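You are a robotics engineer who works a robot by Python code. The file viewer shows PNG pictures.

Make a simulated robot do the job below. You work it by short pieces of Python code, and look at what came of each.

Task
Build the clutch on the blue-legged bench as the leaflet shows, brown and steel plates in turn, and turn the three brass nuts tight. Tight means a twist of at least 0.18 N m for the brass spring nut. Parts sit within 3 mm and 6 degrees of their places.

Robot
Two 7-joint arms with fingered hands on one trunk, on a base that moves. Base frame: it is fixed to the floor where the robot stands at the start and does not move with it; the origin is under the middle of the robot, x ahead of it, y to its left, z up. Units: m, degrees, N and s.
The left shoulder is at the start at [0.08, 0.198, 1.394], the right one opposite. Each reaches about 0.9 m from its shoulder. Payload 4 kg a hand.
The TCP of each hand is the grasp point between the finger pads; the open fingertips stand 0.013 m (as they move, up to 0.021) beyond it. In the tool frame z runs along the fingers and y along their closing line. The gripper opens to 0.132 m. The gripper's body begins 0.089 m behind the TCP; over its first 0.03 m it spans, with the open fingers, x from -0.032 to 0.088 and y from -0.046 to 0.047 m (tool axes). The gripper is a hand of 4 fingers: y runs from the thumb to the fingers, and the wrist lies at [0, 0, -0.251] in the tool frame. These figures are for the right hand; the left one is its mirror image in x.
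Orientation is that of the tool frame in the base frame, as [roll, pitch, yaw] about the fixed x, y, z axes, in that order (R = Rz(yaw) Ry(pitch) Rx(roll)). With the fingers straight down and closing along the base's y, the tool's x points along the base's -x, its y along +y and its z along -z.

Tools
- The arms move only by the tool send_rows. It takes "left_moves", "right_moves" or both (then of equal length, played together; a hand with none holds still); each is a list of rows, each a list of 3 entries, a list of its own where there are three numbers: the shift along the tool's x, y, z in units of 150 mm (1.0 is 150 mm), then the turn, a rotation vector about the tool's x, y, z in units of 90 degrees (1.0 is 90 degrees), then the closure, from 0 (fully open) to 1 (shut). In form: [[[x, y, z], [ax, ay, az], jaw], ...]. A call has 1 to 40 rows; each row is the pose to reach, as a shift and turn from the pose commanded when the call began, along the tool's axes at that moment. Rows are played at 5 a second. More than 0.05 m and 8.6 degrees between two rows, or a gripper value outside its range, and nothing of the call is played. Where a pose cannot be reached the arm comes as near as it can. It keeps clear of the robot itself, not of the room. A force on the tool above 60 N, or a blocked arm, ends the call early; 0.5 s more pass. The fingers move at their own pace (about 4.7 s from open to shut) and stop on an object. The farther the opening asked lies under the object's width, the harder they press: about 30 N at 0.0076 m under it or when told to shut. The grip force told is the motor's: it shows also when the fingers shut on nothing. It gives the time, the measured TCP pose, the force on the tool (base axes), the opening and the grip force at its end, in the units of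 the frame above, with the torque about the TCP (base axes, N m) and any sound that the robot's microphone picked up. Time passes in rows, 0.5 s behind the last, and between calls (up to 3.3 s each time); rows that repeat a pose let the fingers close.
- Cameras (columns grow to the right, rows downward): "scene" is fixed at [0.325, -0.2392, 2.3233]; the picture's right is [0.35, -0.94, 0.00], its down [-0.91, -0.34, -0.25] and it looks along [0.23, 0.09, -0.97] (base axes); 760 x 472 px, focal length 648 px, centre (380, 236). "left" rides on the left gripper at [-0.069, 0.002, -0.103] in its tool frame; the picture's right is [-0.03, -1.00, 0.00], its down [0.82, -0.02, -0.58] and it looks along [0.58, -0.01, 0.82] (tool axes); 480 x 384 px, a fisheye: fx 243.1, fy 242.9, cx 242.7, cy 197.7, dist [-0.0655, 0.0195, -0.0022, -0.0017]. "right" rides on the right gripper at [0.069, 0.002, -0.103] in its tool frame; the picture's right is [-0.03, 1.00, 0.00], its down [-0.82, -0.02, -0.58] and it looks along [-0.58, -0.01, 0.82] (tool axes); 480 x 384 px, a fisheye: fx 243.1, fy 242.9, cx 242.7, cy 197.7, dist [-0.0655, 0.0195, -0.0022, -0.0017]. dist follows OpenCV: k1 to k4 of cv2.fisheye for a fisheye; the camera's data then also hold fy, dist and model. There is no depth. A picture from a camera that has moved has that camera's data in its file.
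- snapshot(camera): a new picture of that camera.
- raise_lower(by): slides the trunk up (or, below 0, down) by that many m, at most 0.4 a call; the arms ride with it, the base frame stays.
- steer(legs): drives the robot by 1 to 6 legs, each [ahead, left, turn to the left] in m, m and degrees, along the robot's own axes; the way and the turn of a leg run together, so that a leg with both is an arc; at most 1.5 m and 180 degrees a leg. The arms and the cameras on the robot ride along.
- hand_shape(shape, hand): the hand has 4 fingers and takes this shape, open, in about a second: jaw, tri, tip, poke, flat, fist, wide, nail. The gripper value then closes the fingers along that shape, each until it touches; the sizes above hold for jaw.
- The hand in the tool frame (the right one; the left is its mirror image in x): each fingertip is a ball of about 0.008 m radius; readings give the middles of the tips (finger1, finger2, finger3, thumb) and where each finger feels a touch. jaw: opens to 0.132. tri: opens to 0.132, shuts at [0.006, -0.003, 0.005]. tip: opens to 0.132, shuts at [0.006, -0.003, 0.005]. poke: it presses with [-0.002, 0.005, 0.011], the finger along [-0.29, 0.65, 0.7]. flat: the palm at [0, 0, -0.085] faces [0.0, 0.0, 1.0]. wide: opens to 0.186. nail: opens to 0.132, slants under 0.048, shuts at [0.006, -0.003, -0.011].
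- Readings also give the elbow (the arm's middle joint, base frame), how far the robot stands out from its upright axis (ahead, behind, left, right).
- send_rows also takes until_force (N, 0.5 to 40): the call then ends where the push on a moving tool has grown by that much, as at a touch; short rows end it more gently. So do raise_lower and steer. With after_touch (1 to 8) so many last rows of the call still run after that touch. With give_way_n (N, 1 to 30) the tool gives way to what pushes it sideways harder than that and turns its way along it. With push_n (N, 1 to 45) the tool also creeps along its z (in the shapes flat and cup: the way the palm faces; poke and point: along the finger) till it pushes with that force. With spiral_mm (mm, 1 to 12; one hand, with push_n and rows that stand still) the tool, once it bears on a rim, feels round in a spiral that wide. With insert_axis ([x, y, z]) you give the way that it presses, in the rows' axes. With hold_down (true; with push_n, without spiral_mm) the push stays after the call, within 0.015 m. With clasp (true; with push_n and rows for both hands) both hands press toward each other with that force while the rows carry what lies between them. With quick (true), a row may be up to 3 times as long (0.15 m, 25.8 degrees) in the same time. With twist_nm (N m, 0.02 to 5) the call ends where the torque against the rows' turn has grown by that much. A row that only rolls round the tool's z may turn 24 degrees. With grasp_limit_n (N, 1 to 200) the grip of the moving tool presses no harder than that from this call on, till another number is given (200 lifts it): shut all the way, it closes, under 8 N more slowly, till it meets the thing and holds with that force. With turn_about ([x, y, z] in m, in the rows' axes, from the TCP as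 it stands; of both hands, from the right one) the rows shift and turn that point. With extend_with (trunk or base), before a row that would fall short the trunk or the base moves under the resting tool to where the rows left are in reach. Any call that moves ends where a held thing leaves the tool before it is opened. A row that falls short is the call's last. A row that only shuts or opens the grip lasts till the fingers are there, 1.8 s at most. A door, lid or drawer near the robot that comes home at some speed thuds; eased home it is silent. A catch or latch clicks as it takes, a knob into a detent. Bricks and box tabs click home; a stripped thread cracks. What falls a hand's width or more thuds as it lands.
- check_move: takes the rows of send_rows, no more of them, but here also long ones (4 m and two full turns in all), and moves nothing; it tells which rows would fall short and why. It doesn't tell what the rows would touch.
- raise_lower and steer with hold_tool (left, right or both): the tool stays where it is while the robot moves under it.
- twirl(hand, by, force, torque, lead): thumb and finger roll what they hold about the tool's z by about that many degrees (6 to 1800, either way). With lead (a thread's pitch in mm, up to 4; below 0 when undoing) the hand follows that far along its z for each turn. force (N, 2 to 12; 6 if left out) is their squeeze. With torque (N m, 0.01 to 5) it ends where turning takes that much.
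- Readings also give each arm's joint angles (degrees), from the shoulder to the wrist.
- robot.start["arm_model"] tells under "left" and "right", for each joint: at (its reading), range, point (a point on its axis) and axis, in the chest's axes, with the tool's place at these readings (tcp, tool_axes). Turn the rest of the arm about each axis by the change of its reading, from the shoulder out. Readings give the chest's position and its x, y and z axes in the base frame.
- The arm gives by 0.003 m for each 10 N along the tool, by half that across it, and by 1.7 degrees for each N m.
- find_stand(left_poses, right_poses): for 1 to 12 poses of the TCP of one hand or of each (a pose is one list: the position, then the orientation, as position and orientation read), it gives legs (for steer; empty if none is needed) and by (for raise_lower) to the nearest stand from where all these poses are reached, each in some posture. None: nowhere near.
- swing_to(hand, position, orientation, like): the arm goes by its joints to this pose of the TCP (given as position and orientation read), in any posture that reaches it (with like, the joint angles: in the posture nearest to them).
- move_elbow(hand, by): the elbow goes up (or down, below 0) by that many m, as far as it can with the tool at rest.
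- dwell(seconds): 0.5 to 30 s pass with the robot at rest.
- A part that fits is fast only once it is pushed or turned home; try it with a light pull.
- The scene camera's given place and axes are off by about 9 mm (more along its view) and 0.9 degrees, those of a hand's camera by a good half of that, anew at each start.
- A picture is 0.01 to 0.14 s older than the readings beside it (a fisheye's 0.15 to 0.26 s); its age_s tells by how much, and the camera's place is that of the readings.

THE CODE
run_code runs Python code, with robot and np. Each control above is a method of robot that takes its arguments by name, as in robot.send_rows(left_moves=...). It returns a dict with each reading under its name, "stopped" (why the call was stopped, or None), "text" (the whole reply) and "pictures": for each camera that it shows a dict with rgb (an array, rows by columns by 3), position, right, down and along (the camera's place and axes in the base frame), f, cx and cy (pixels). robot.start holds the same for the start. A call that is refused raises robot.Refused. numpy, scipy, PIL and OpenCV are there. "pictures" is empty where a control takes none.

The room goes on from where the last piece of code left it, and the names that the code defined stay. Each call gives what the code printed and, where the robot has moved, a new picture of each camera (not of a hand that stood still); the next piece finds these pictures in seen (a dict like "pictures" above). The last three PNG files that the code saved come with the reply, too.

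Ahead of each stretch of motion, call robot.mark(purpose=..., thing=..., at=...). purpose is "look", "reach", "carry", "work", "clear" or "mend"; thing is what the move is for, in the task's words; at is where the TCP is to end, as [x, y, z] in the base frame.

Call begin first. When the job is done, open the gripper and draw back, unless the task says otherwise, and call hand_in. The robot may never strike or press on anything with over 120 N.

Request:
begin()

```text
The code runs in /workdir/runs/start0.
time_s: 0.0
left_position: [0.5306, 0.1151, 0.9865]
left_orientation: [-180.0, -0.1, 180.0]
left_ft_force: [0.9, -0.6, -1.1]
left_ft_torque: [0.02, -0.02, 0.02]
left_finger_gap: 0.1319
left_gripper_force: 0.0
left_shape: jaw
left_fingertips: [[-0.0183, 0.0745, 0.0051], [0.0178, 0.0736, 0.0051], [0.0173, -0.0736, 0.0052], [-0.0176, -0.0743, 0.0049]]
left_joint angles: [-10.4, 7.4, 38.1, 71.0, 111.1, 158.1, -148.5]
left_elbow: [0.2445, 0.1661, 1.134]
right_position: [0.352, -0.2945, 0.9872]
right_orientation: [180.0, 0.0, 180.0]
right_ft_force: [0.2, 0.1, -0.6]
right_ft_torque: [-0.02, 0.02, -0.01]
right_finger_gap: 0.1321
right_gripper_force: 0.1
right_shape: jaw
right_fingertips: [[0.0181, 0.0739, 0.0053], [-0.0183, 0.0745, 0.0049], [-0.0179, -0.0748, 0.005], [0.0189, -0.0735, 0.0049]]
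right_joint angles: [19.7, -41.1, 68.3, 89.6, 110.7, 158.7, 0.9]
right_elbow: [0.0778, -0.1969, 1.1354]
trunk travel left (down, up): [-0.803, 0.037]
robot x, y, heading: [-0.0037, 0.0027, 0.0]
stands out: [0.625, 0.275, 0.276, 0.378]
chest position: [0.0032, -0.0005, 1.3925]
chest axes: [[1.0, 0.0, -0.0018], [0.0, 1.0, 0.0004], [0.0018, -0.0004, 1.0]]
at 0 s; pictures: scene, right, left
```

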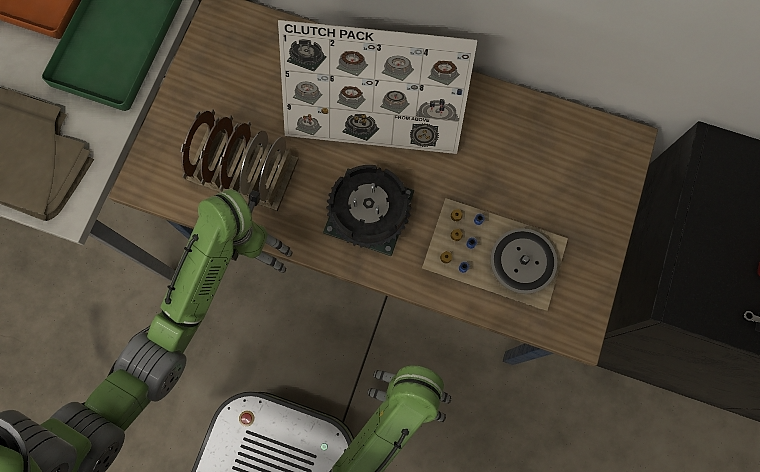

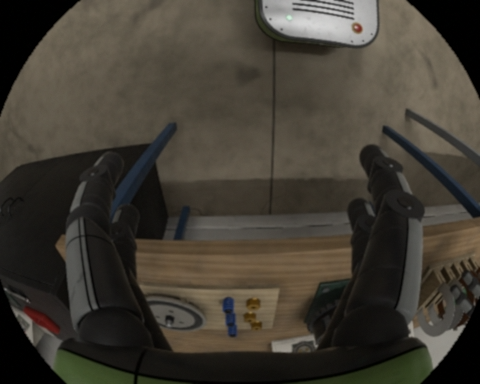

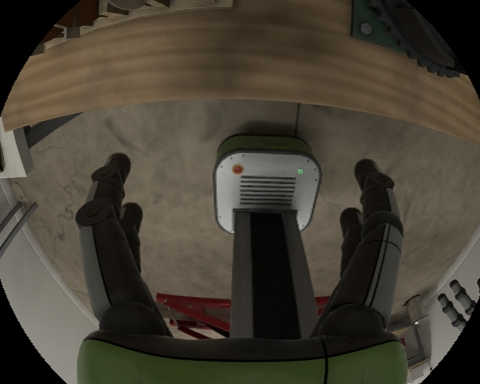

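```python
from PIL import Image
import cv2, json
print(robot.start.keys())
print(robot.start['arm_model'])
P=robot.start['pictures']
for k,v in P.items(): print(k,{a:b for a,b in v.items() if a!='rgb'})
def crop(img,box,s,name):
    im=Image.fromarray(np.asarray(img).astype(np.uint8)).crop(box)
    im=im.resize((int(im.width*s),int(im.height*s)),Image.LANCZOS); im.save(name); return im
ims=[robot.snapshot(camera='scene')['pictures']['scene']['rgb'].astype(float) for i in range(6)]
avg=np.mean(ims,0)
print(np.std(ims,0).mean())
crop(avg,(270,10,485,160),6,'a.png')
crop(avg,(170,100,420,270),5,'b.png')
crop(avg,(410,185,580,315),7,'c.png')
```

```text
dict_keys(['stopped', 'text', 'time_s', 'left_position', 'left_orientation', 'left_ft_force', 'left_ft_torque', 'left_finger_gap', 'left_gripper_force', 'left_shape', 'left_fingertips', 'left_joint angles', 'left_elbow', 'right_position', 'right_orientation', 'right_ft_force', 'right_ft_torque', 'right_finger_gap', 'right_gripper_force', 'right_shape', 'right_fingertips', 'right_joint angles', 'right_elbow', 'trunk travel left (down, up)', 'robot x, y, heading', 'stands out', 'chest position', 'chest axes', 'pictures', 'arm_model'])
{'left': {'at': [-10.44, 7.39, 38.08, 71.05, 111.1, 158.14, -148.46], 'range': [[-107.0, 107.0], [-66.0, 124.0], [-26.0, 95.0], [2.0, 147.0], [-164.0, 164.0], [-164.0, 164.0], [-172.0, 172.0]], 'point': [[0.0774, 0.1981, 0.1003], [0.0776, 0.1981, 0.0002], [0.0991, 0.1941, -0.1663], [0.2418, 0.1678, -0.2581], [0.3436, 0.149, -0.2466], [0.526, 0.1154, -0.1536], [0.5262, 0.1154, -0.2236]], 'axis': [[-0.0018, 0.0004, 1.0], [-0.1811, -0.9835, 0.0001], [-0.1811, -0.9835, 0.0001], [-0.1811, -0.9835, 0.0001], [-0.8792, 0.1619, -0.4481], [-0.7393, 0.4532, 0.4981], [-0.0026, 0.0004, 1.0]], 'slides': [False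, False, False, False, False, False, False], 'tcp': [0.5266, 0.1154, -0.405], 'tool_axes': [[-1.0, 0.0, -0.0026], [0.0, 1.0, -0.0004], [0.0026, -0.0004, -1.0]]}, 'right': {'at': [19.74, -41.14, 68.27, 89.57, 110.66, 158.68, 0.91], 'range': [[-107.0, 107.0], [-66.0, 124.0], [-26.0, 95.0], [2.0, 147.0], [-164.0, 164.0], [-164.0, 164.0], [-172.0, 172.0]], 'point': [[0.0774, -0.197, 0.1004], [0.0776, -0.197, 0.0003], [-0.0262, -0.1597, -0.1263], [0.0763, -0.1965, -0.2592], [0.1736, -0.2314, -0.2473], [0.3479, -0.294, -0.1537], [0.3481, -0.294, -0.2237]], 'axis': [[0.0018, -0.0004, -1.0], [-0.3377, -0.9413, -0.0002], [-0.3377, -0.9413, -0.0002], [-0.3377, -0.9413, -0.0002], [0.8401, -0.3015, 0.4509], [0.8673, 0.0135, -0.4976], [0.003, -0.0003, -1.0]], 'slides': [False, False, False, False, False, False, False], 'tcp': [0.3487, -0.294, -0.4051], 'tool_axes': [[-1.0, 0.0001, -0.003], [0.0001, 1.0, -0.0003], [0.003, -0.0003, -1.0]]}}
scene {'position': array([ 0.325 , -0.2392,  2.3233]), 'right': array([ 0.3481, -0.9375,  0.    ]), 'down': array([-0.9078, -0.3371, -0.2497]), 'along': array([ 0.2341,  0.0869, -0.9683]), 'f': 648.4, 'cx': 380.0, 'cy': 236.0, 'age_s': 0.03}
right {'position': array([ 0.2828, -0.2923,  1.091 ]), 'right': array([0.0259, 0.9997, 0.    ]), 'down': array([ 0.8171, -0.0212,  0.5761]), 'along': array([ 0.5759, -0.0149, -0.8174]), 'f': 243.1, 'cx': 242.7, 'cy': 197.7, 'fy': 242.9, 'dist': array([-0.0655,  0.0195, -0.0022, -0.0017]), 'model': 'fisheye', 'age_s': 0.233}
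left {'position': array([0.598 , 0.1168, 1.0877]), 'right': array([ 2.660e-02, -9.997e-01,  2.000e-04]), 'down': array([-0.8155, -0.0216,  0.5783]), 'along': array([-0.578 , -0.0156, -0.8158]), 'f': 243.1, 'cx': 242.7, 'cy': 197.7, 'fy': 242.9, 'dist': array([-0.0655,  0.0195, -0.0022, -0.0017]), 'model': 'fisheye', 'age_s': 0.208}
0.6613497910124089
at 0 s; pictures: a.png, b.png, c.png
```

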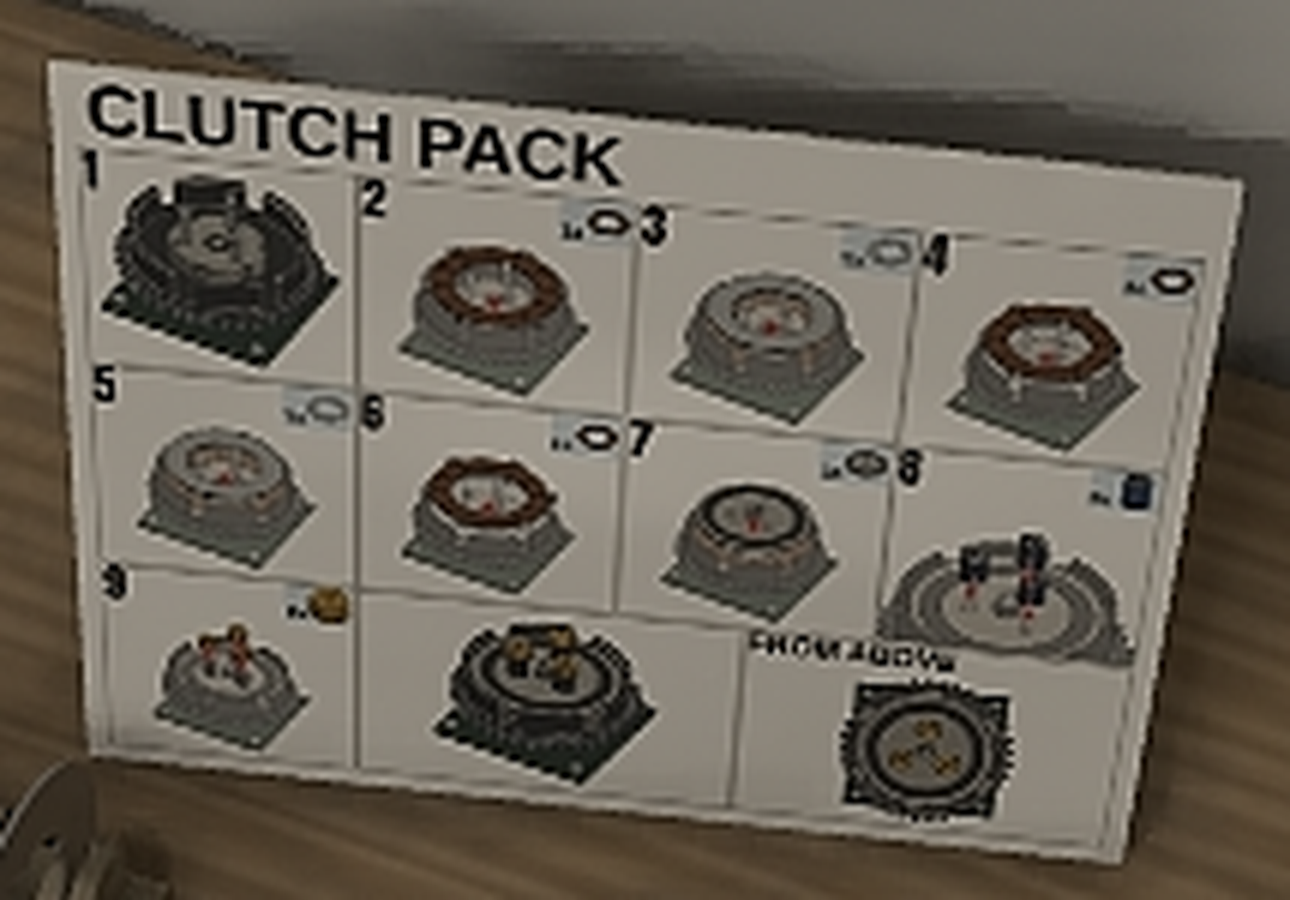

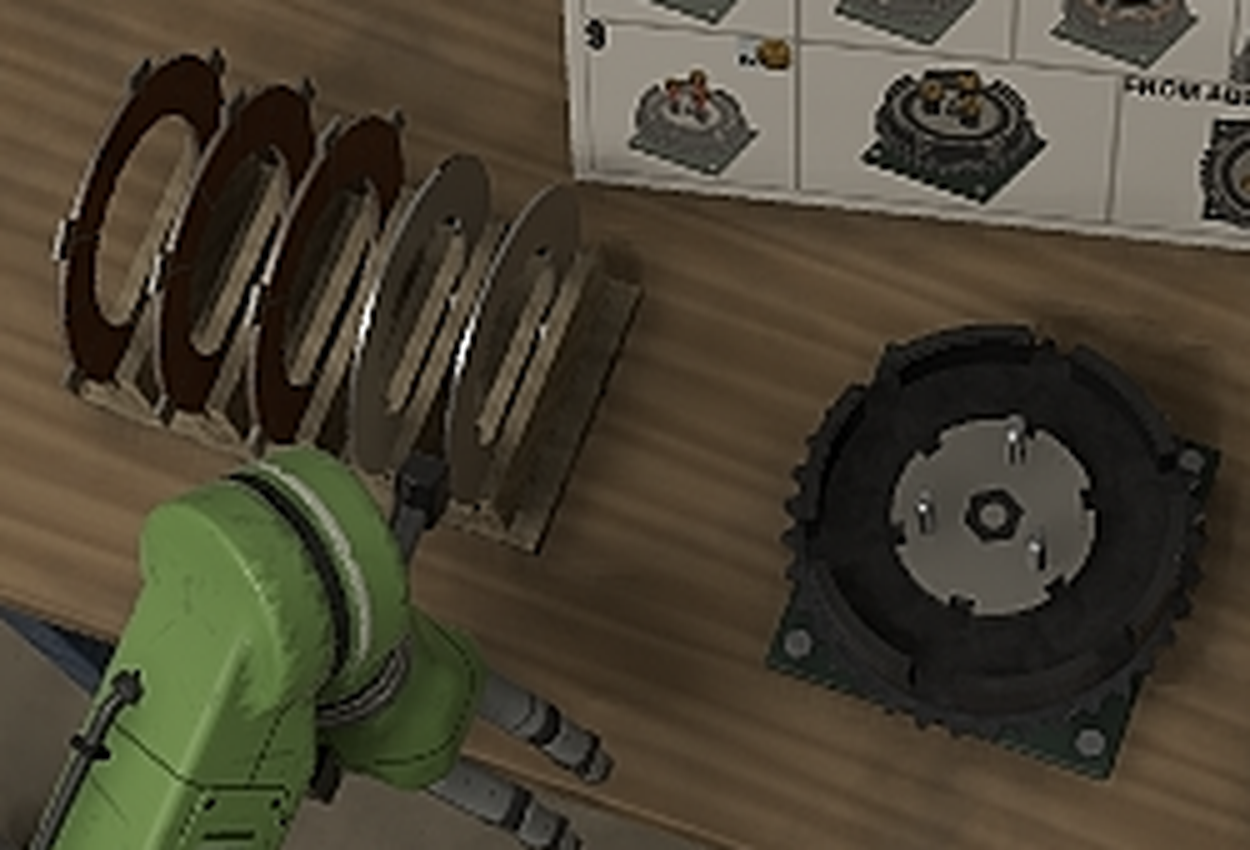

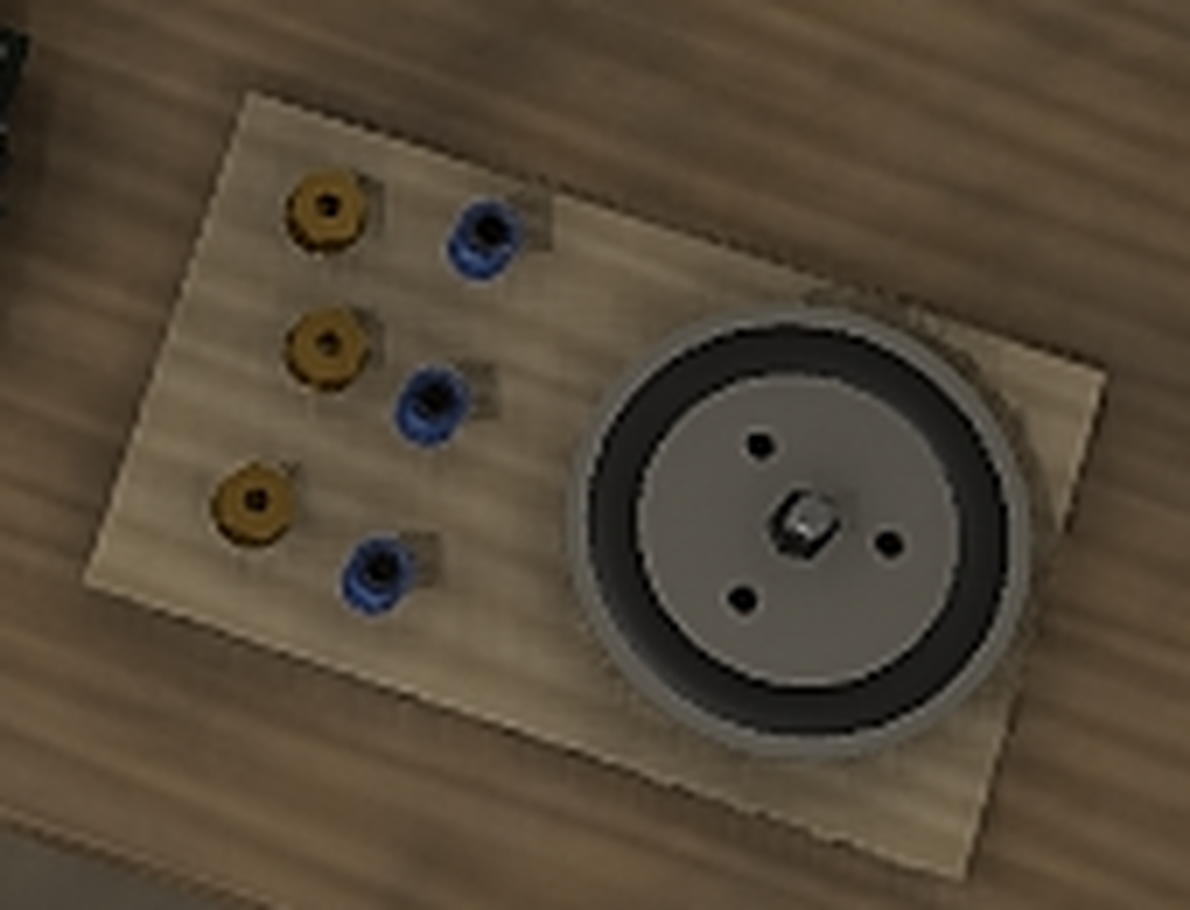

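```python
from scipy.spatial.transform import Rotation as Rot, Slerp
from scipy.optimize import least_squares
np.set_printoptions(precision=4,suppress=True,linewidth=150)
def snap(cam,n=4):
    ps=[robot.snapshot(camera=cam)['pictures'][cam] for i in range(n)]
    p=dict(ps[-1]); p['rgb']=np.mean([q['rgb'].astype(float) for q in ps],0); return p
def camR(p):
    M=np.array([p['right'],p['down'],p['along']],float).T
    U,S,Vt=np.linalg.svd(M); return U@Vt
def ray(p,uv):
    uv=np.atleast_2d(np.array(uv,float))
    x=(uv[:,0]-p['cx'])/p['f']; y=(uv[:,1]-p['cy'])/p.get('fy',p['f'])
    if p.get('model')=='fisheye':
        k=p['dist']; td=np.hypot(x,y); t=td.copy()
        for i in range(20):
            f=t*(1+k[0]*t**2+k[1]*t**4+k[2]*t**6+k[3]*t**8)-td
            t-=f/(1+3*k[0]*t**2+5*k[1]*t**4+7*k[2]*t**6+9*k[3]*t**8)
        s=np.sin(t)/np.maximum(td,1e-9)
        d=np.stack([x*s,y*s,np.cos(t)],1)
    else:
        d=np.stack([x,y,np.ones_like(x)],1); d/=np.linalg.norm(d,axis=1)[:,None]
    return d@camR(p).T
def proj(p,X):
    X=np.atleast_2d(np.array(X,float)); c=(X-p['position'])@camR(p)
    if p.get('model')=='fisheye':
        k=p['dist']; r=np.hypot(c[:,0],c[:,1]); t=np.arctan2(r,c[:,2])
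        td=t*(1+k[0]*t**2+k[1]*t**4+k[2]*t**6+k[3]*t**8); s=td/np.maximum(r,1e-9)
        return np.stack([p['cx']+p['f']*c[:,0]*s,p['cy']+p['fy']*c[:,1]*s],1)
    return np.stack([p['cx']+p['f']*c[:,0]/c[:,2],p['cy']+p['f']*c[:,1]/c[:,2]],1)
def onz(p,uv,z):
    d=ray(p,uv); return p['position']+d*((z-p['position'][2])/d[:,2])[:,None]
def tri(obs):
    A=np.zeros((3,3));b=np.zeros(3)
    for p,uv in obs:
        d=ray(p,uv)[0];M=np.eye(3)-np.outer(d,d);A+=M;b+=M@p['position']
    X=np.linalg.solve(A,b)
    return X,[np.round(proj(p,X)[0]-uv,1) for p,uv in obs]
def view(p,box,s,name,gamma=1.0,pts=None,grid=20,lines=None):
    img=np.clip(p['rgb'].astype(float),0,255); img=(255*(img/255)**gamma).astype(np.uint8)
    im=Image.fromarray(img).crop(box); im=np.array(im.resize((int(im.width*s),int(im.height*s)),Image.BICUBIC))
    f=lambda u,v:((u+0.5-box[0])*s-0.5,(v+0.5-box[1])*s-0.5)
    if grid:
        for u in range((box[0]//grid+1)*grid,box[2],grid):
            x=int(round(f(u,0)[0])); cv2.line(im,(x,0),(x,8),(255,255,0),1); cv2.putText(im,str(u),(x-12,20),0,0.4,(255,255,0),1)
        for v in range((box[1]//grid+1)*grid,box[3],grid):
            y=int(round(f(0,v)[1])); cv2.line(im,(0,y),(8,y),(255,255,0),1); cv2.putText(im,str(v),(10,y+4),0,0.4,(255,255,0),1)
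    if pts is not None:
        for u,v in pts:
            x,y=f(u,v); cv2.circle(im,(int(round(x)),int(round(y))),2,(255,0,0),-1)
    if lines is not None:
        cols=[(255,0,0),(0,255,0),(0,200,255),(255,0,255),(255,255,0)]
        for i,L in enumerate(lines):
            q=np.array([f(u,v) for u,v in L]); cv2.polylines(im,[np.round(q*16).astype(np.int32)],False,cols[i%5],1,cv2.LINE_AA,4)
    Image.fromarray(im).save(name)
S0=snap('scene',6);R0=snap('right',8);L0=snap('left',8)
view(R0,(120,240,480,370),4,'a.png',0.7)
view(L0,(0,0,480,140),3,'b.png',0.6)
view(S0,(315,155,425,265),10,'c.png',0.5,grid=10)
```

```text
at 0 s; pictures: a.png, b.png, c.png
```

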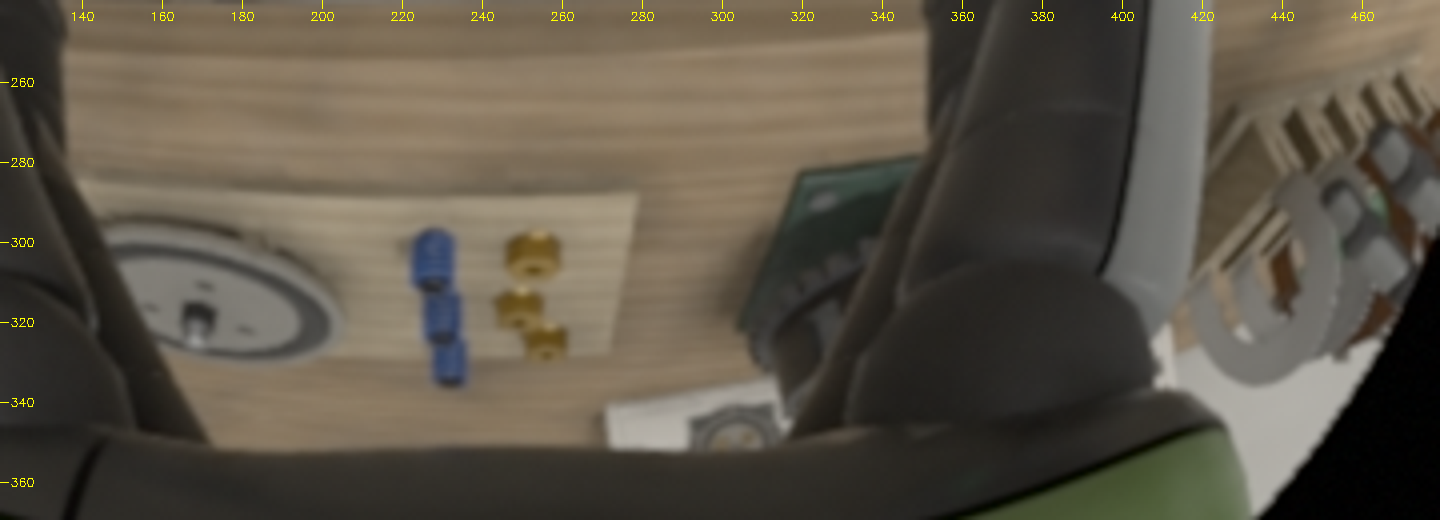

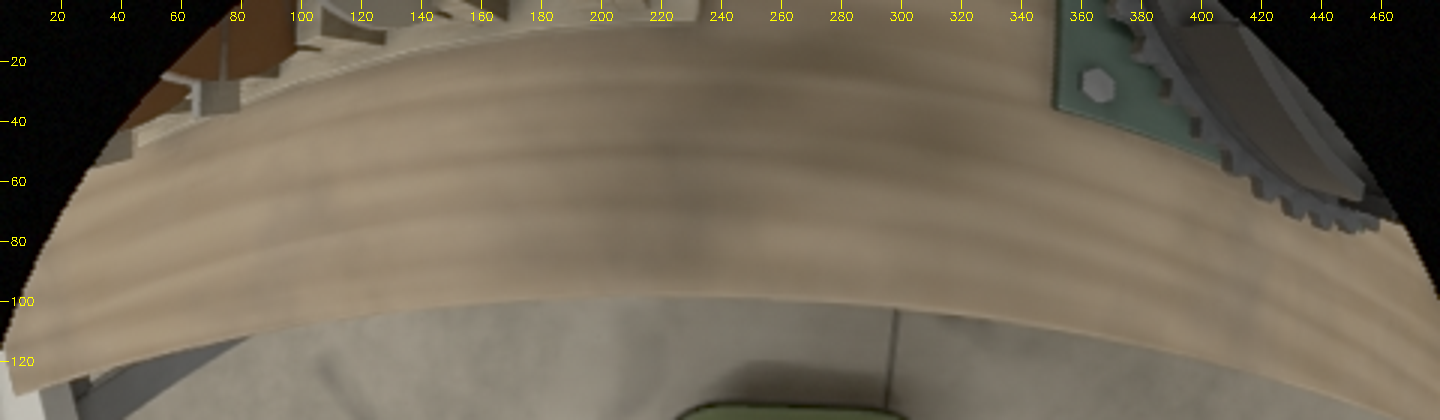

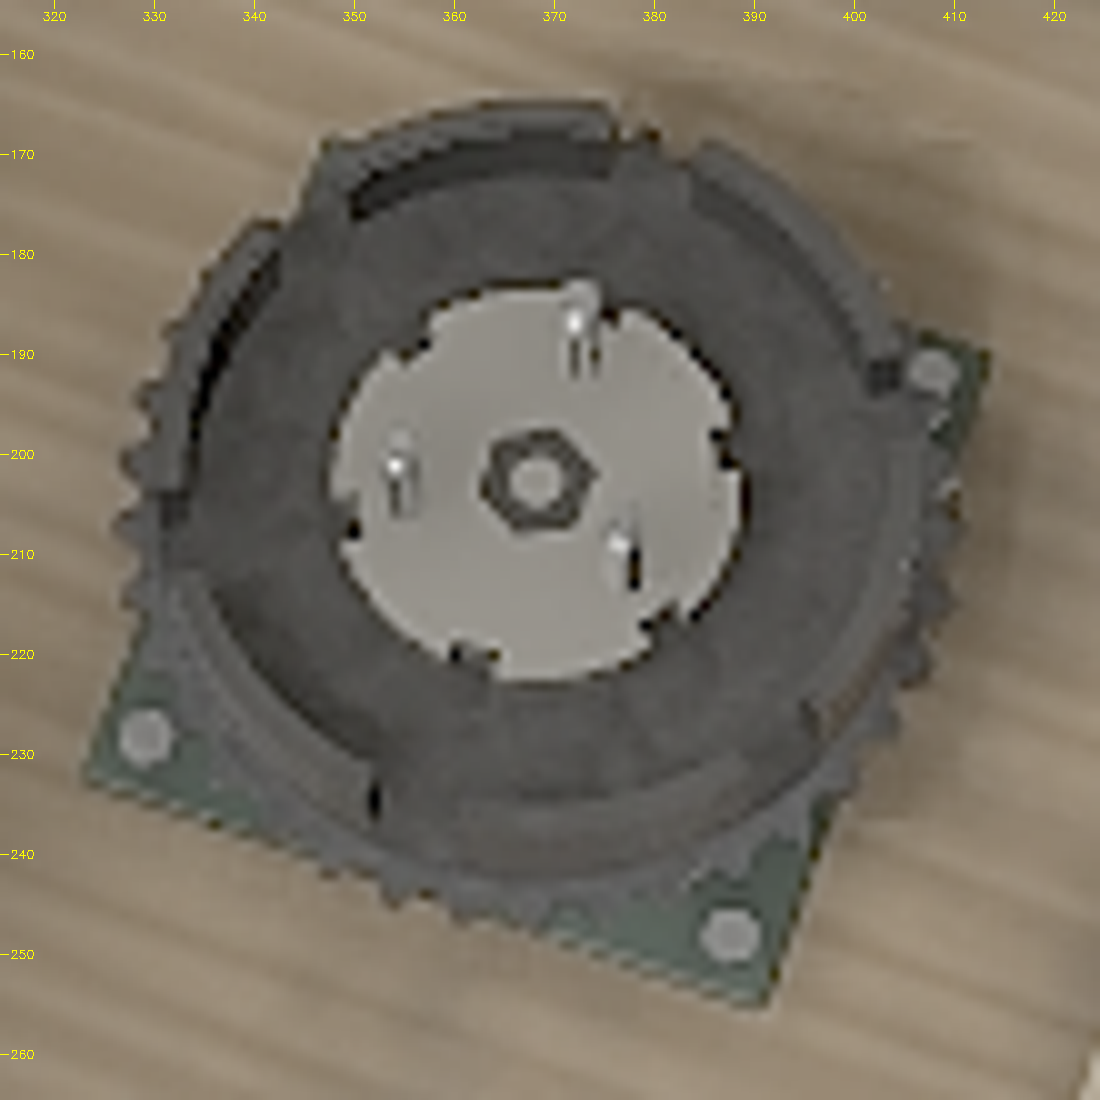

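```python
print('bolt NL',tri([(S0,(329.1,228.4)),(L0,(365.6,28.0))]))
print('bolt NR',tri([(S0,(387.6,248.1)),(R0,(325.4,289.7))]))
print('corner NL',tri([(S0,(323,232.3)),(L0,(351.5,36))]))
print('corner NR',tri([(S0,(391,255.2)),(R0,(319.5,283))]))
print('tray NL',tri([(S0,(421.5,267.7)),(R0,(279,287.7))]))
print('tray FL',tri([(S0,(445,197.5)),(R0,(272,327.5))]))
print('nut near',tri([(S0,(446.1,255.9)),(R0,(253,305.3))]))
print('rack corner',tri([(S0,(277,209.8)),(L0,(232,6.5))]))
print('rack corner',tri([(S0,(277,209.8)),(R0,(428,266.5))]))
print('table corner',tri([(S0,(108,197)),(L0,(5,131))]))
```

```text
bolt NL (array([0.6446, 0.007 , 0.8784]), [array([-0.9,  2.3]), array([ 1.1, -5.1])])
bolt NR (array([ 0.661 , -0.1405,  0.8567]), [array([ 2.9, -0.1]), array([ 3.3, -1.1])])
corner NL (array([0.6326, 0.0182, 0.8727]), [array([-1.1,  2.1]), array([ 1.4, -4.8])])
corner NR (array([ 0.6498, -0.1531,  0.8469]), [array([ 2.9, -0. ]), array([ 3.4, -1.1])])
tray NL (array([ 0.6437, -0.2306,  0.8547]), [array([3.1, 0.6]), array([ 4. , -0.7])])
tray FL (array([ 0.8228, -0.2283,  0.8565]), [array([3.7, 0.9]), array([ 3.8, -0.5])])
nut near (array([ 0.6862, -0.2756,  0.8662]), [array([3.3, 1. ]), array([ 4.3, -0.3])])
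rack corner (array([0.6341, 0.1238, 0.9297]), [array([-0.8,  1.7]), array([ 0.8, -5.6])])
rack corner (array([0.662 , 0.1412, 0.8455]), [array([ 2.4, -1.2]), array([ 2. , -1.6])])
table corner (array([0.5476, 0.5487, 0.8203]), [array([-0.,  1.]), array([-0.6, -0.9])])
at 0 s; pictures: none, as the robot has not moved
```

```python
def ortho(p,z,xr,yr,res,name=None,gamma=0.6,step=0.02,marks=None,lines=None):
    # picture up=+x, left=+y
    xs=np.arange(xr[1],xr[0],-res); ys=np.arange(yr[1],yr[0],-res)
    Y,X=np.meshgrid(ys,xs); uv=proj(p,np.stack([X.ravel(),Y.ravel(),np.full(X.size,z)],1)).astype(np.float32)
    im=cv2.remap(p['rgb'].astype(np.float32),uv[:,0].reshape(X.shape),uv[:,1].reshape(X.shape),cv2.INTER_CUBIC)
    im=(255*(np.clip(im,0,255)/255)**gamma).astype(np.uint8)
    for x in np.arange(np.ceil(xr[0]/step)*step,xr[1],step):
        r=int(round((xr[1]-x)/res)); cv2.line(im,(0,r),(10,r),(255,255,0),1); cv2.putText(im,'%.3f'%x,(12,r+4),0,0.35,(255,255,0),1)
    for y in np.arange(np.ceil(yr[0]/step)*step,yr[1],step):
        c=int(round((yr[1]-y)/res)); cv2.line(im,(c,0),(c,10),(255,255,0),1); cv2.putText(im,'%.3f'%y,(c-16,22),0,0.35,(255,255,0),1)
    if marks is not None:
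        for m in marks: cv2.drawMarker(im,(int(round((yr[1]-m[1])/res)),int(round((xr[1]-m[0])/res))),(255,0,0),0,8,1)
    if lines is not None:
        cols=[(255,0,0),(0,255,0),(0,200,255),(255,0,255),(255,255,0)]
        for i,L in enumerate(lines):
            L=np.array(L);q=np.stack([(yr[1]-L[:,1])/res,(xr[1]-L[:,0])/res],1); cv2.polylines(im,[np.round(q*16).astype(np.int32)],False,cols[i%5],1,cv2.LINE_AA,4)
    if name: Image.fromarray(im).save(name)
    return im
ortho(S0,0.86,(0.5,1.05),(-0.6,0.55),0.0008,'a.png',step=0.05)
view(S0,(170,100,310,220),9,'b.png',0.55,grid=10)
view(R0,(400,245,480,350),10,'c.png',0.7,grid=10)
```

```text
at 0 s; pictures: a.png, b.png, c.png
```

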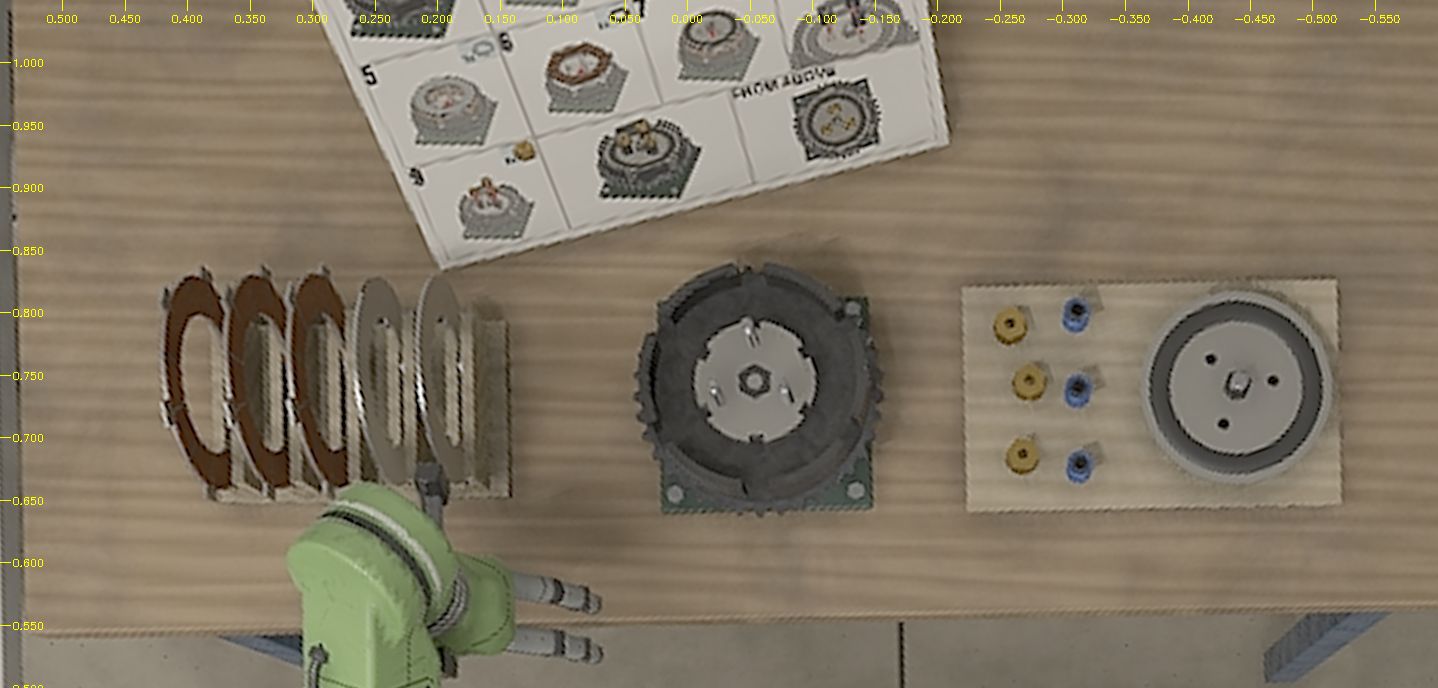

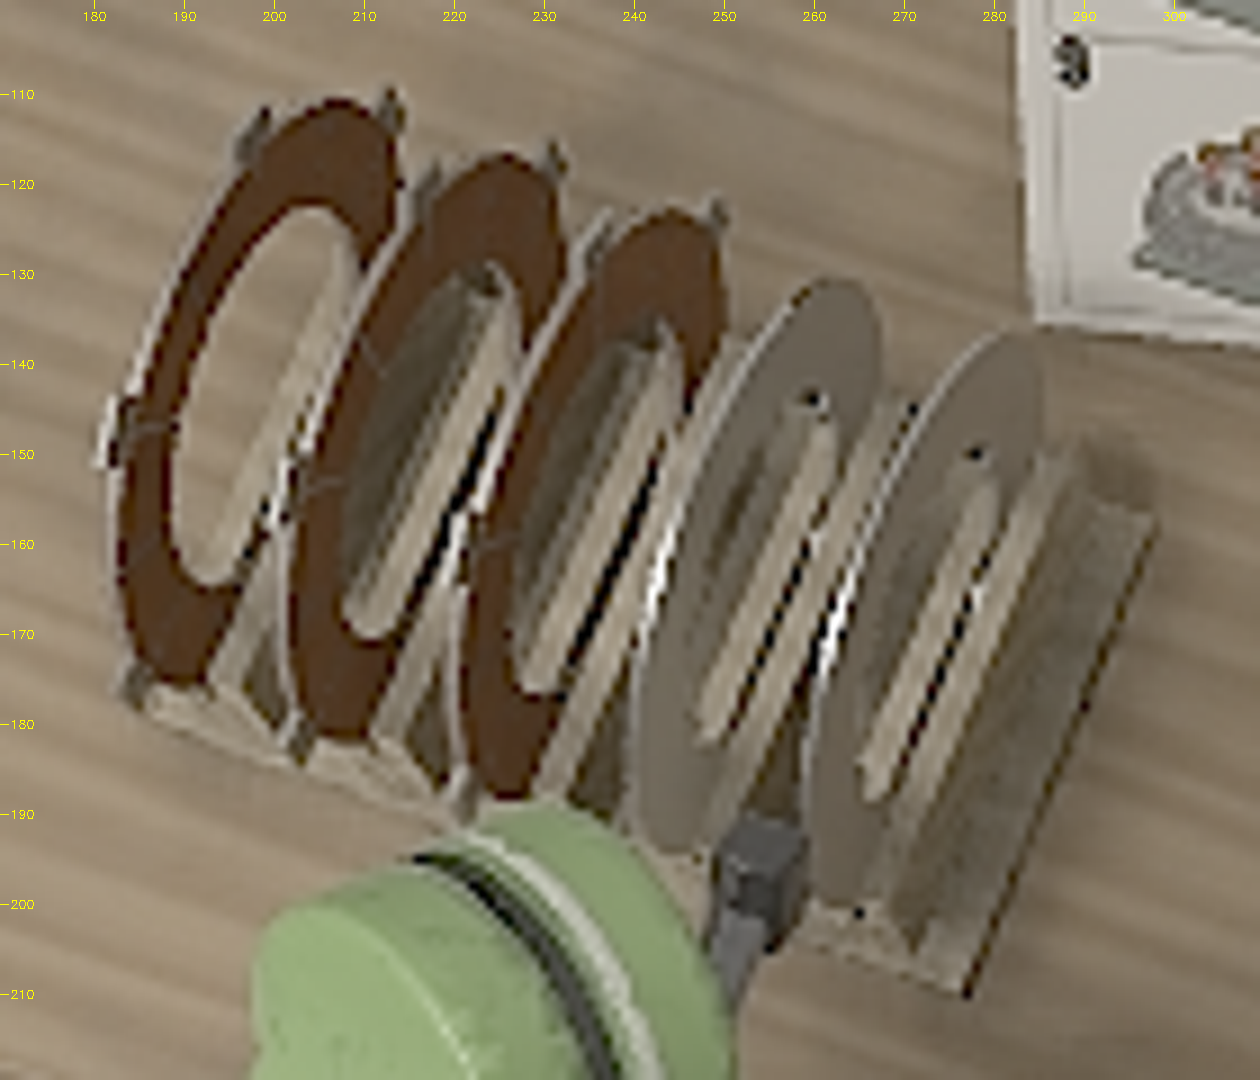

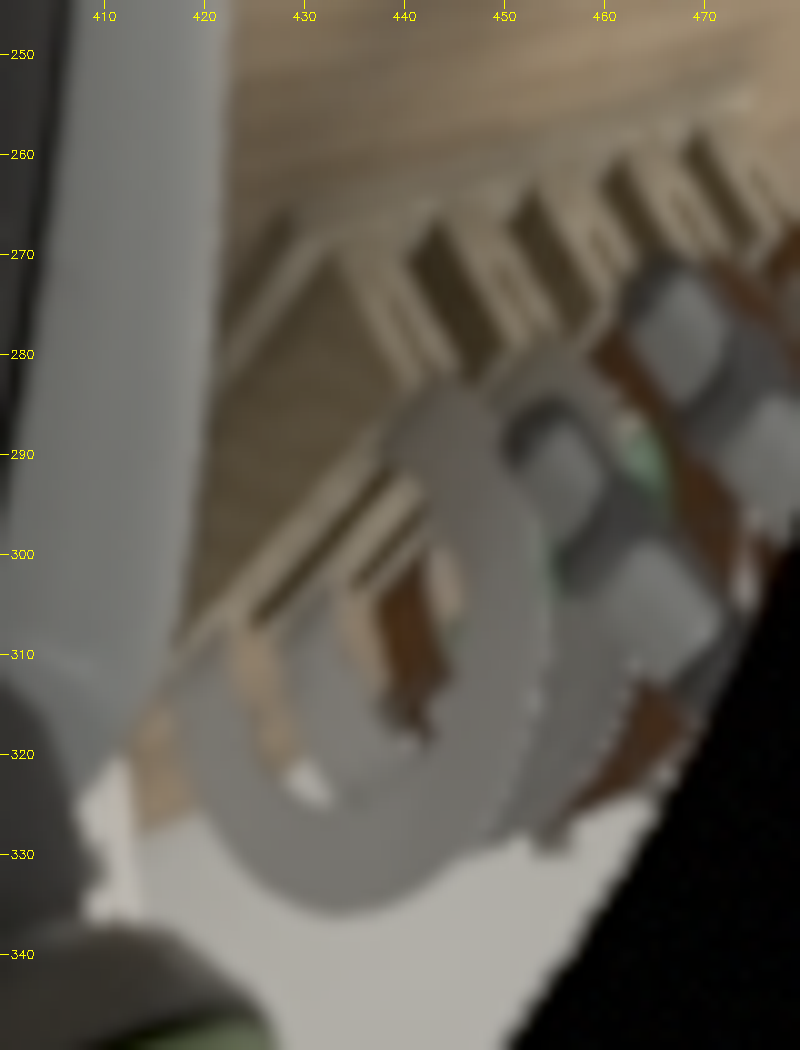

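```python
AM=robot.start['arm_model']
def fk(hand,q,chest=np.array([0.0032,-0.0005,1.3925])):
    m=AM[hand];R=np.eye(3);t=np.zeros(3);pts=[]
    for i in range(7):
        p=np.array(m['point'][i]);a=np.array(m['axis'][i]);a=a/np.linalg.norm(a)
        pts.append(R@p+t+chest)
        Ri=Rot.from_rotvec(a*np.radians(q[i]-m['at'][i])).as_matrix()
        t=t+R@(p-Ri@p);R=R@Ri
    T=np.array(m['tool_axes']).T
    return R@np.array(m['tcp'])+t+chest,R@T,np.array(pts)
def ik(hand,pos,R,q0,chest):
    m=AM[hand];lo,hi=np.array(m['range']).T
    def f(q):
        p,Rq,_=fk(hand,q,chest)
        return np.r_[(p-pos)*1000,np.degrees(Rot.from_matrix(Rq@R.T).as_rotvec())*3,(q-q0)*0.01]
    r=least_squares(f,np.clip(q0,lo+.1,hi-.1),bounds=(lo,hi));return r.x,np.linalg.norm(r.fun[:6])
def eul(R): return Rot.from_matrix(R).as_euler('xyz',degrees=True)
def Rm(e): return Rot.from_euler('xyz',e,degrees=True).as_matrix()
def Rz(a): return Rm([0,0,a])
def Ry(a): return Rm([0,a,0])
def Rx(a): return Rm([a,0,0])
DOWN=Rm([180,0,180])
def circ(c,u,v,r,n=73,a0=0,a1=360):
    a=np.radians(np.linspace(a0,a1,n))[:,None];return np.array(c)+r*(np.cos(a)*np.array(u)+np.sin(a)*np.array(v))
ex,ey,ez=np.eye(3)
# fit B3 circle from scene
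s=9.;bx=(170,100)
def px(pl,box,s): return np.array([((x+0.5)/s-0.5+box[0],(y+0.5)/s-0.5+box[1]) for x,y in pl])
outer=px([(338,98),(385,125),(399,190),(390,262),(290,120),(225,205),(175,300),(135,400),(118,520),(128,640),(175,685),(208,672)],bx,s)
inner=px([(308,206),(345,225),(360,265),(260,235),(215,305),(180,395),(171,490),(180,560),(212,586),(243,568)],bx,s)
def f(x):
    c=np.array([x[0],x[1],0.94]);n=Rz(x[4])@Rx(x[5])@ey
    out=[]
    for uv,r in((outer,x[2]),(inner,x[3])):
        d=ray(S0,uv);X=S0['position']+d*(((c-S0['position'])@n)/(d@n))[:,None]
        out+=list((np.linalg.norm(X-c,axis=1)-r)*1000)
    return out
r=least_squares(f,[0.73,0.35,0.078,0.05,0,0]);print(r.x,np.round(r.fun,1))
for dx in (0.15,0.2):
  ch=np.array([0.0032+dx,0,1.3925])
  print('dx',dx)
  qL=np.array(AM['left']['at']);qR=np.array(AM['right']['at'])
  for nm,pos,R in [('grab30',[0.67,0.26,0.975],Ry(-60)@DOWN),('grab60',[0.69,0.26,1.0],Ry(-30)@DOWN),('top',[0.725,0.35,1.0],DOWN),('insA',[0.68,-0.03,0.92],Rz(-30)@Ry(10)@Rx(90)@Ry(-90)@DOWN),('insB',[0.68,-0.03,0.92],Rz(-30)@Ry(10)@Rx(-90)@Ry(-90)@DOWN)]:
    q,e=ik('left',np.array(pos),R,qL,ch);print(nm,np.round(q),round(e,1),fk('left',q,ch)[2][[2,3,5]].round(2).tolist())
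    if nm=='grab30': qL=q
  for nm,pos,R in [('pp',[0.735,-0.44,0.88],DOWN),('spr',[0.795,-0.31,0.875],DOWN),('stud',[0.77,-0.06,0.93],DOWN)]:
    q,e=ik('right',np.array(pos),R,qR,ch);print(nm,np.round(q),round(e,1),fk('right',q,ch)[2][[2,3,5]].round(2).tolist())
```

```text
[0.7206 0.35   0.0771 0.0513 0.9816 1.8285] [ 0.4  1.7  0.9 -4.5  0.3 -1.9 -0.9  2.8 -0.1 -0.   1.   0.2 -1.9 -0.4  3.3 -0.1  0.7  1.8 -2.4 -1.6  0.4  0.2]
dx 0.15
grab30 [   7.  -13.  -12.  130.  164.   55. -107.] 21.7 [[0.19, 0.19, 1.23], [0.16, 0.19, 1.06], [0.46, 0.22, 1.11]]
grab60 [  11.    6.    2.  120.  144.  120. -139.] 0.0 [[0.25, 0.2, 1.23], [0.3, 0.21, 1.06], [0.56, 0.26, 1.22]]
top [  17.   22.   33.   57.  121.  146. -166.] 0.0 [[0.29, 0.22, 1.24], [0.44, 0.26, 1.17], [0.73, 0.35, 1.25]]
insA [ -24.  -18.   11.   85.  109.   -7. -106.] 0.0 [[0.18, 0.22, 1.23], [0.2, 0.21, 1.06], [0.47, 0.09, 0.96]]
insB [-24.   1. -26. 104. 102.  -7.  81.] 0.2 [[0.23, 0.2, 1.22], [0.2, 0.21, 1.06], [0.47, 0.09, 0.96]]
pp [ 26.  38.  13.  36. 147. 105.  31.] 0.0 [[0.32, -0.24, 1.26], [0.46, -0.31, 1.18], [0.73, -0.44, 1.13]]
spr [ 11.  47.   5.  30. 150.  99.  49.] 0.0 [[0.35, -0.22, 1.28], [0.5, -0.25, 1.2], [0.79, -0.31, 1.13]]
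stud [-14.  33.  20.  43. 140. 119.  64.] 0.0 [[0.32, -0.17, 1.25], [0.47, -0.14, 1.18], [0.77, -0.06, 1.18]]
dx 0.2
grab30 [   7.  -22.  -12.  136.  164.   51. -105.] 24.5 [[0.22, 0.19, 1.24], [0.16, 0.18, 1.08], [0.46, 0.22, 1.11]]
grab60 [  12.   -5.    8.  126.  144.  122. -142.] 0.0 [[0.27, 0.19, 1.23], [0.31, 0.2, 1.06], [0.56, 0.26, 1.22]]
top [  19.    4.   55.   54.  120.  147. -168.] 0.0 [[0.29, 0.2, 1.23], [0.44, 0.25, 1.17], [0.73, 0.35, 1.25]]
insA [ -29.  -12.  -15.  105.  164.   -2. -163.] 0.1 [[0.25, 0.22, 1.23], [0.21, 0.24, 1.06], [0.47, 0.09, 0.96]]
insB [-29. -12. -15. 105. 164.  -2.  17.] 0.1 [[0.25, 0.22, 1.23], [0.21, 0.24, 1.06], [0.47, 0.09, 0.96]]
pp [ 28.  21.  25.  47. 142. 115.  24.] 0.0 [[0.33, -0.23, 1.24], [0.46, -0.3, 1.15], [0.73, -0.44, 1.13]]
spr [ 12.  26.  22.  44. 144. 112.  41.] 0.0 [[0.35, -0.21, 1.24], [0.5, -0.24, 1.15], [0.79, -0.31, 1.13]]
stud [-16.  19.  29.  55. 134. 129.  59.] 0.0 [[0.33, -0.18, 1.23], [0.48, -0.14, 1.15], [0.77, -0.06, 1.18]]
at 0 s; pictures: none, as the robot has not moved
```

```python
from scipy.interpolate import PchipInterpolator
ST=dict(robot.start); JAW={'left':0.0,'right':0.0}; LOG=[]
CAMOFF={'left':np.array([-0.069,0.002,-0.103]),'right':np.array([0.069,0.002,-0.103])}
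def pose(h,r=None):
    r=r or ST; return np.array(r[h+'_position'],float),Rm(r[h+'_orientation'])
CMD={h:pose(h) for h in('left','right')}
def upd(r):
    global ST
    ST=dict(ST); ST.update({k:v for k,v in r.items() if k!='pictures'}); LOG.append(r); return r
def show(r,hs=('left','right')):
    print('t',r.get('time_s'),'stopped:',r.get('stopped'))
    for h in hs:
        print(' ',h,np.array(r[h+'_position']),r[h+'_orientation'],'F',r[h+'_ft_force'],'T',r[h+'_ft_torque'],'gap',r[h+'_finger_gap'],'grip',r[h+'_gripper_force'])
    known=set(robot.start.keys())
    for k in r:
        if k not in known: print('  ',k,':',r[k])
    for l in r['text'].split('\n'):
        if l.split(':')[0] not in r: print('  |',l)
def path(p0,R0_,j0,wps,step=0.035,astep=7.0,n=None,ease=True):
    # wps: list of (pos,R,jaw); smooth path through them
    Ps=[np.array(p0,float)]+[np.array(w[0],float) for w in wps];Rs=[R0_]+[w[1] for w in wps];Js=[j0]+[w[2] for w in wps]
    stp=[w[3] if len(w)>3 else step for w in wps]
    d=[max(np.linalg.norm(Ps[i+1]-Ps[i])/stp[i],np.degrees(Rot.from_matrix(Rs[i].T@Rs[i+1]).magnitude())/astep,0.3) for i in range(len(wps))]
    s=np.r_[0,np.cumsum(d)]
    N=n or int(np.ceil(s[-1]))+(2 if ease else 0)
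    w=np.ones(N)
    if ease and N>=4: w[0]=w[-1]=0.35;w[1]=w[-2]=0.75
    u=np.minimum(np.cumsum(w)/w.sum()*s[-1],s[-1])
    fp=PchipInterpolator(s,np.array(Ps));sl=Slerp(s,Rot.from_matrix(np.array(Rs)))
    return [(fp(x),sl(x).as_matrix(),float(np.interp(x,s,Js))) for x in u]
def torows(base,tr):
    p0,R=base
    return [[(R.T@(p-p0)/0.15).tolist(),(Rot.from_matrix(R.T@Q).as_rotvec(degrees=True)/90).tolist(),float(np.clip(j,0,1))] for p,Q,j in tr]
def plan(left=None,right=None,step=0.035,astep=7.0,n=None,ease=True,hold=0):
    W={h:w for h,w in(('left',left),('right',right)) if w}
    N=n or max(len(path(*CMD[h],JAW[h],w,step,astep,None,ease)) for h,w in W.items())
    T={h:path(*CMD[h],JAW[h],w,step,astep,N,ease) for h,w in W.items()}
    return {h:t+[t[-1]]*hold for h,t in T.items()}
def check(T):
    r=robot.check_move(**{h+'_moves':torows(CMD[h],t) for h,t in T.items()});print(r['text'])
def run(T,quiet=False,**kw):
    r=upd(robot.send_rows(**{h+'_moves':torows(CMD[h],t) for h,t in T.items()},**kw))
    for h,t in T.items():
        JAW[h]=t[-1][2]
        CMD[h]=(t[-1][0],t[-1][1]) if (r['stopped'] is None and 'push_n' not in kw and 'give_way_n' not in kw) else pose(h)
    if not quiet:
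        show(r,list(T))
        for h in T:
            p,R=pose(h); print('  meas-cmd',h,(p-CMD[h][0])*1000,Rot.from_matrix(R@CMD[h][1].T).as_rotvec(degrees=True).round(2),end=' ')
            if h in r['pictures']: print('cam-tcp - cmd',(r['pictures'][h]['position']-R@CAMOFF[h]-CMD[h][0])*1000)
            else: print()
    return r
def gap2j(g): return 1-g/0.132
PIC={'S0':S0,'R0':R0,'L0':L0}
for k,c in(('S0','scene'),('R0','right'),('L0','left')): PIC[k]['cam']=c;PIC[k]['st']=dict(ST)
def take(name,cam,n=5):
    p=snap(cam,n);p['cam']=cam;p['st']={k:v for k,v in ST.items() if k!='pictures'};PIC[name]=p;return p
RG=Ry(-30)@DOWN
T=plan(left=[([0.49,0.26,1.085],RG,gap2j(0.07))],right=[([0.46,-0.17,1.0],Rz(35)@DOWN,0)],step=0.025,astep=5)
check(T)
robot.mark(purpose='reach',thing='first brown plate',at=[0.49,0.26,1.085])
r=run(T)
take('L1','left');take('R1','right');take('S1','scene');
```

```text
every row is in reach
left fingertips at the last pose, as now bent (base frame): [[0.506, 0.334, 1.09], [0.475, 0.334, 1.072], [0.475, 0.186, 1.072], [0.506, 0.186, 1.09]]
right fingertips at the last pose, as now bent (base frame): [[0.402, -0.12, 0.995], [0.431, -0.099, 0.995], [0.516, -0.22, 0.995], [0.487, -0.241, 0.995]]
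t 2.5 stopped: None
  left [0.4886 0.2609 1.0848] [-180.0, 29.8, -179.9] F [0.6, -0.1, 0.3] T [0.0, 0.02, 0.02] gap 0.0729 grip 7.9
  right [ 0.4606 -0.1691  0.999 ] [179.9, -0.1, -145.0] F [0.1, 0.3, -0.4] T [-0.02, 0.01, 0.0] gap 0.1321 grip 0.1
   left joints allow a turn about the tool's z of : [30.0, -340.0]
   right joints allow a turn about the tool's z of : [180.0, -180.0]
  meas-cmd left [-1.4  0.9 -0.2] [-0.   0.2  0.1] 
  meas-cmd right [ 0.6  0.9 -1. ] [ 0.02  0.14 -0.  ]
at 2 s; pictures: scene, right, left
```

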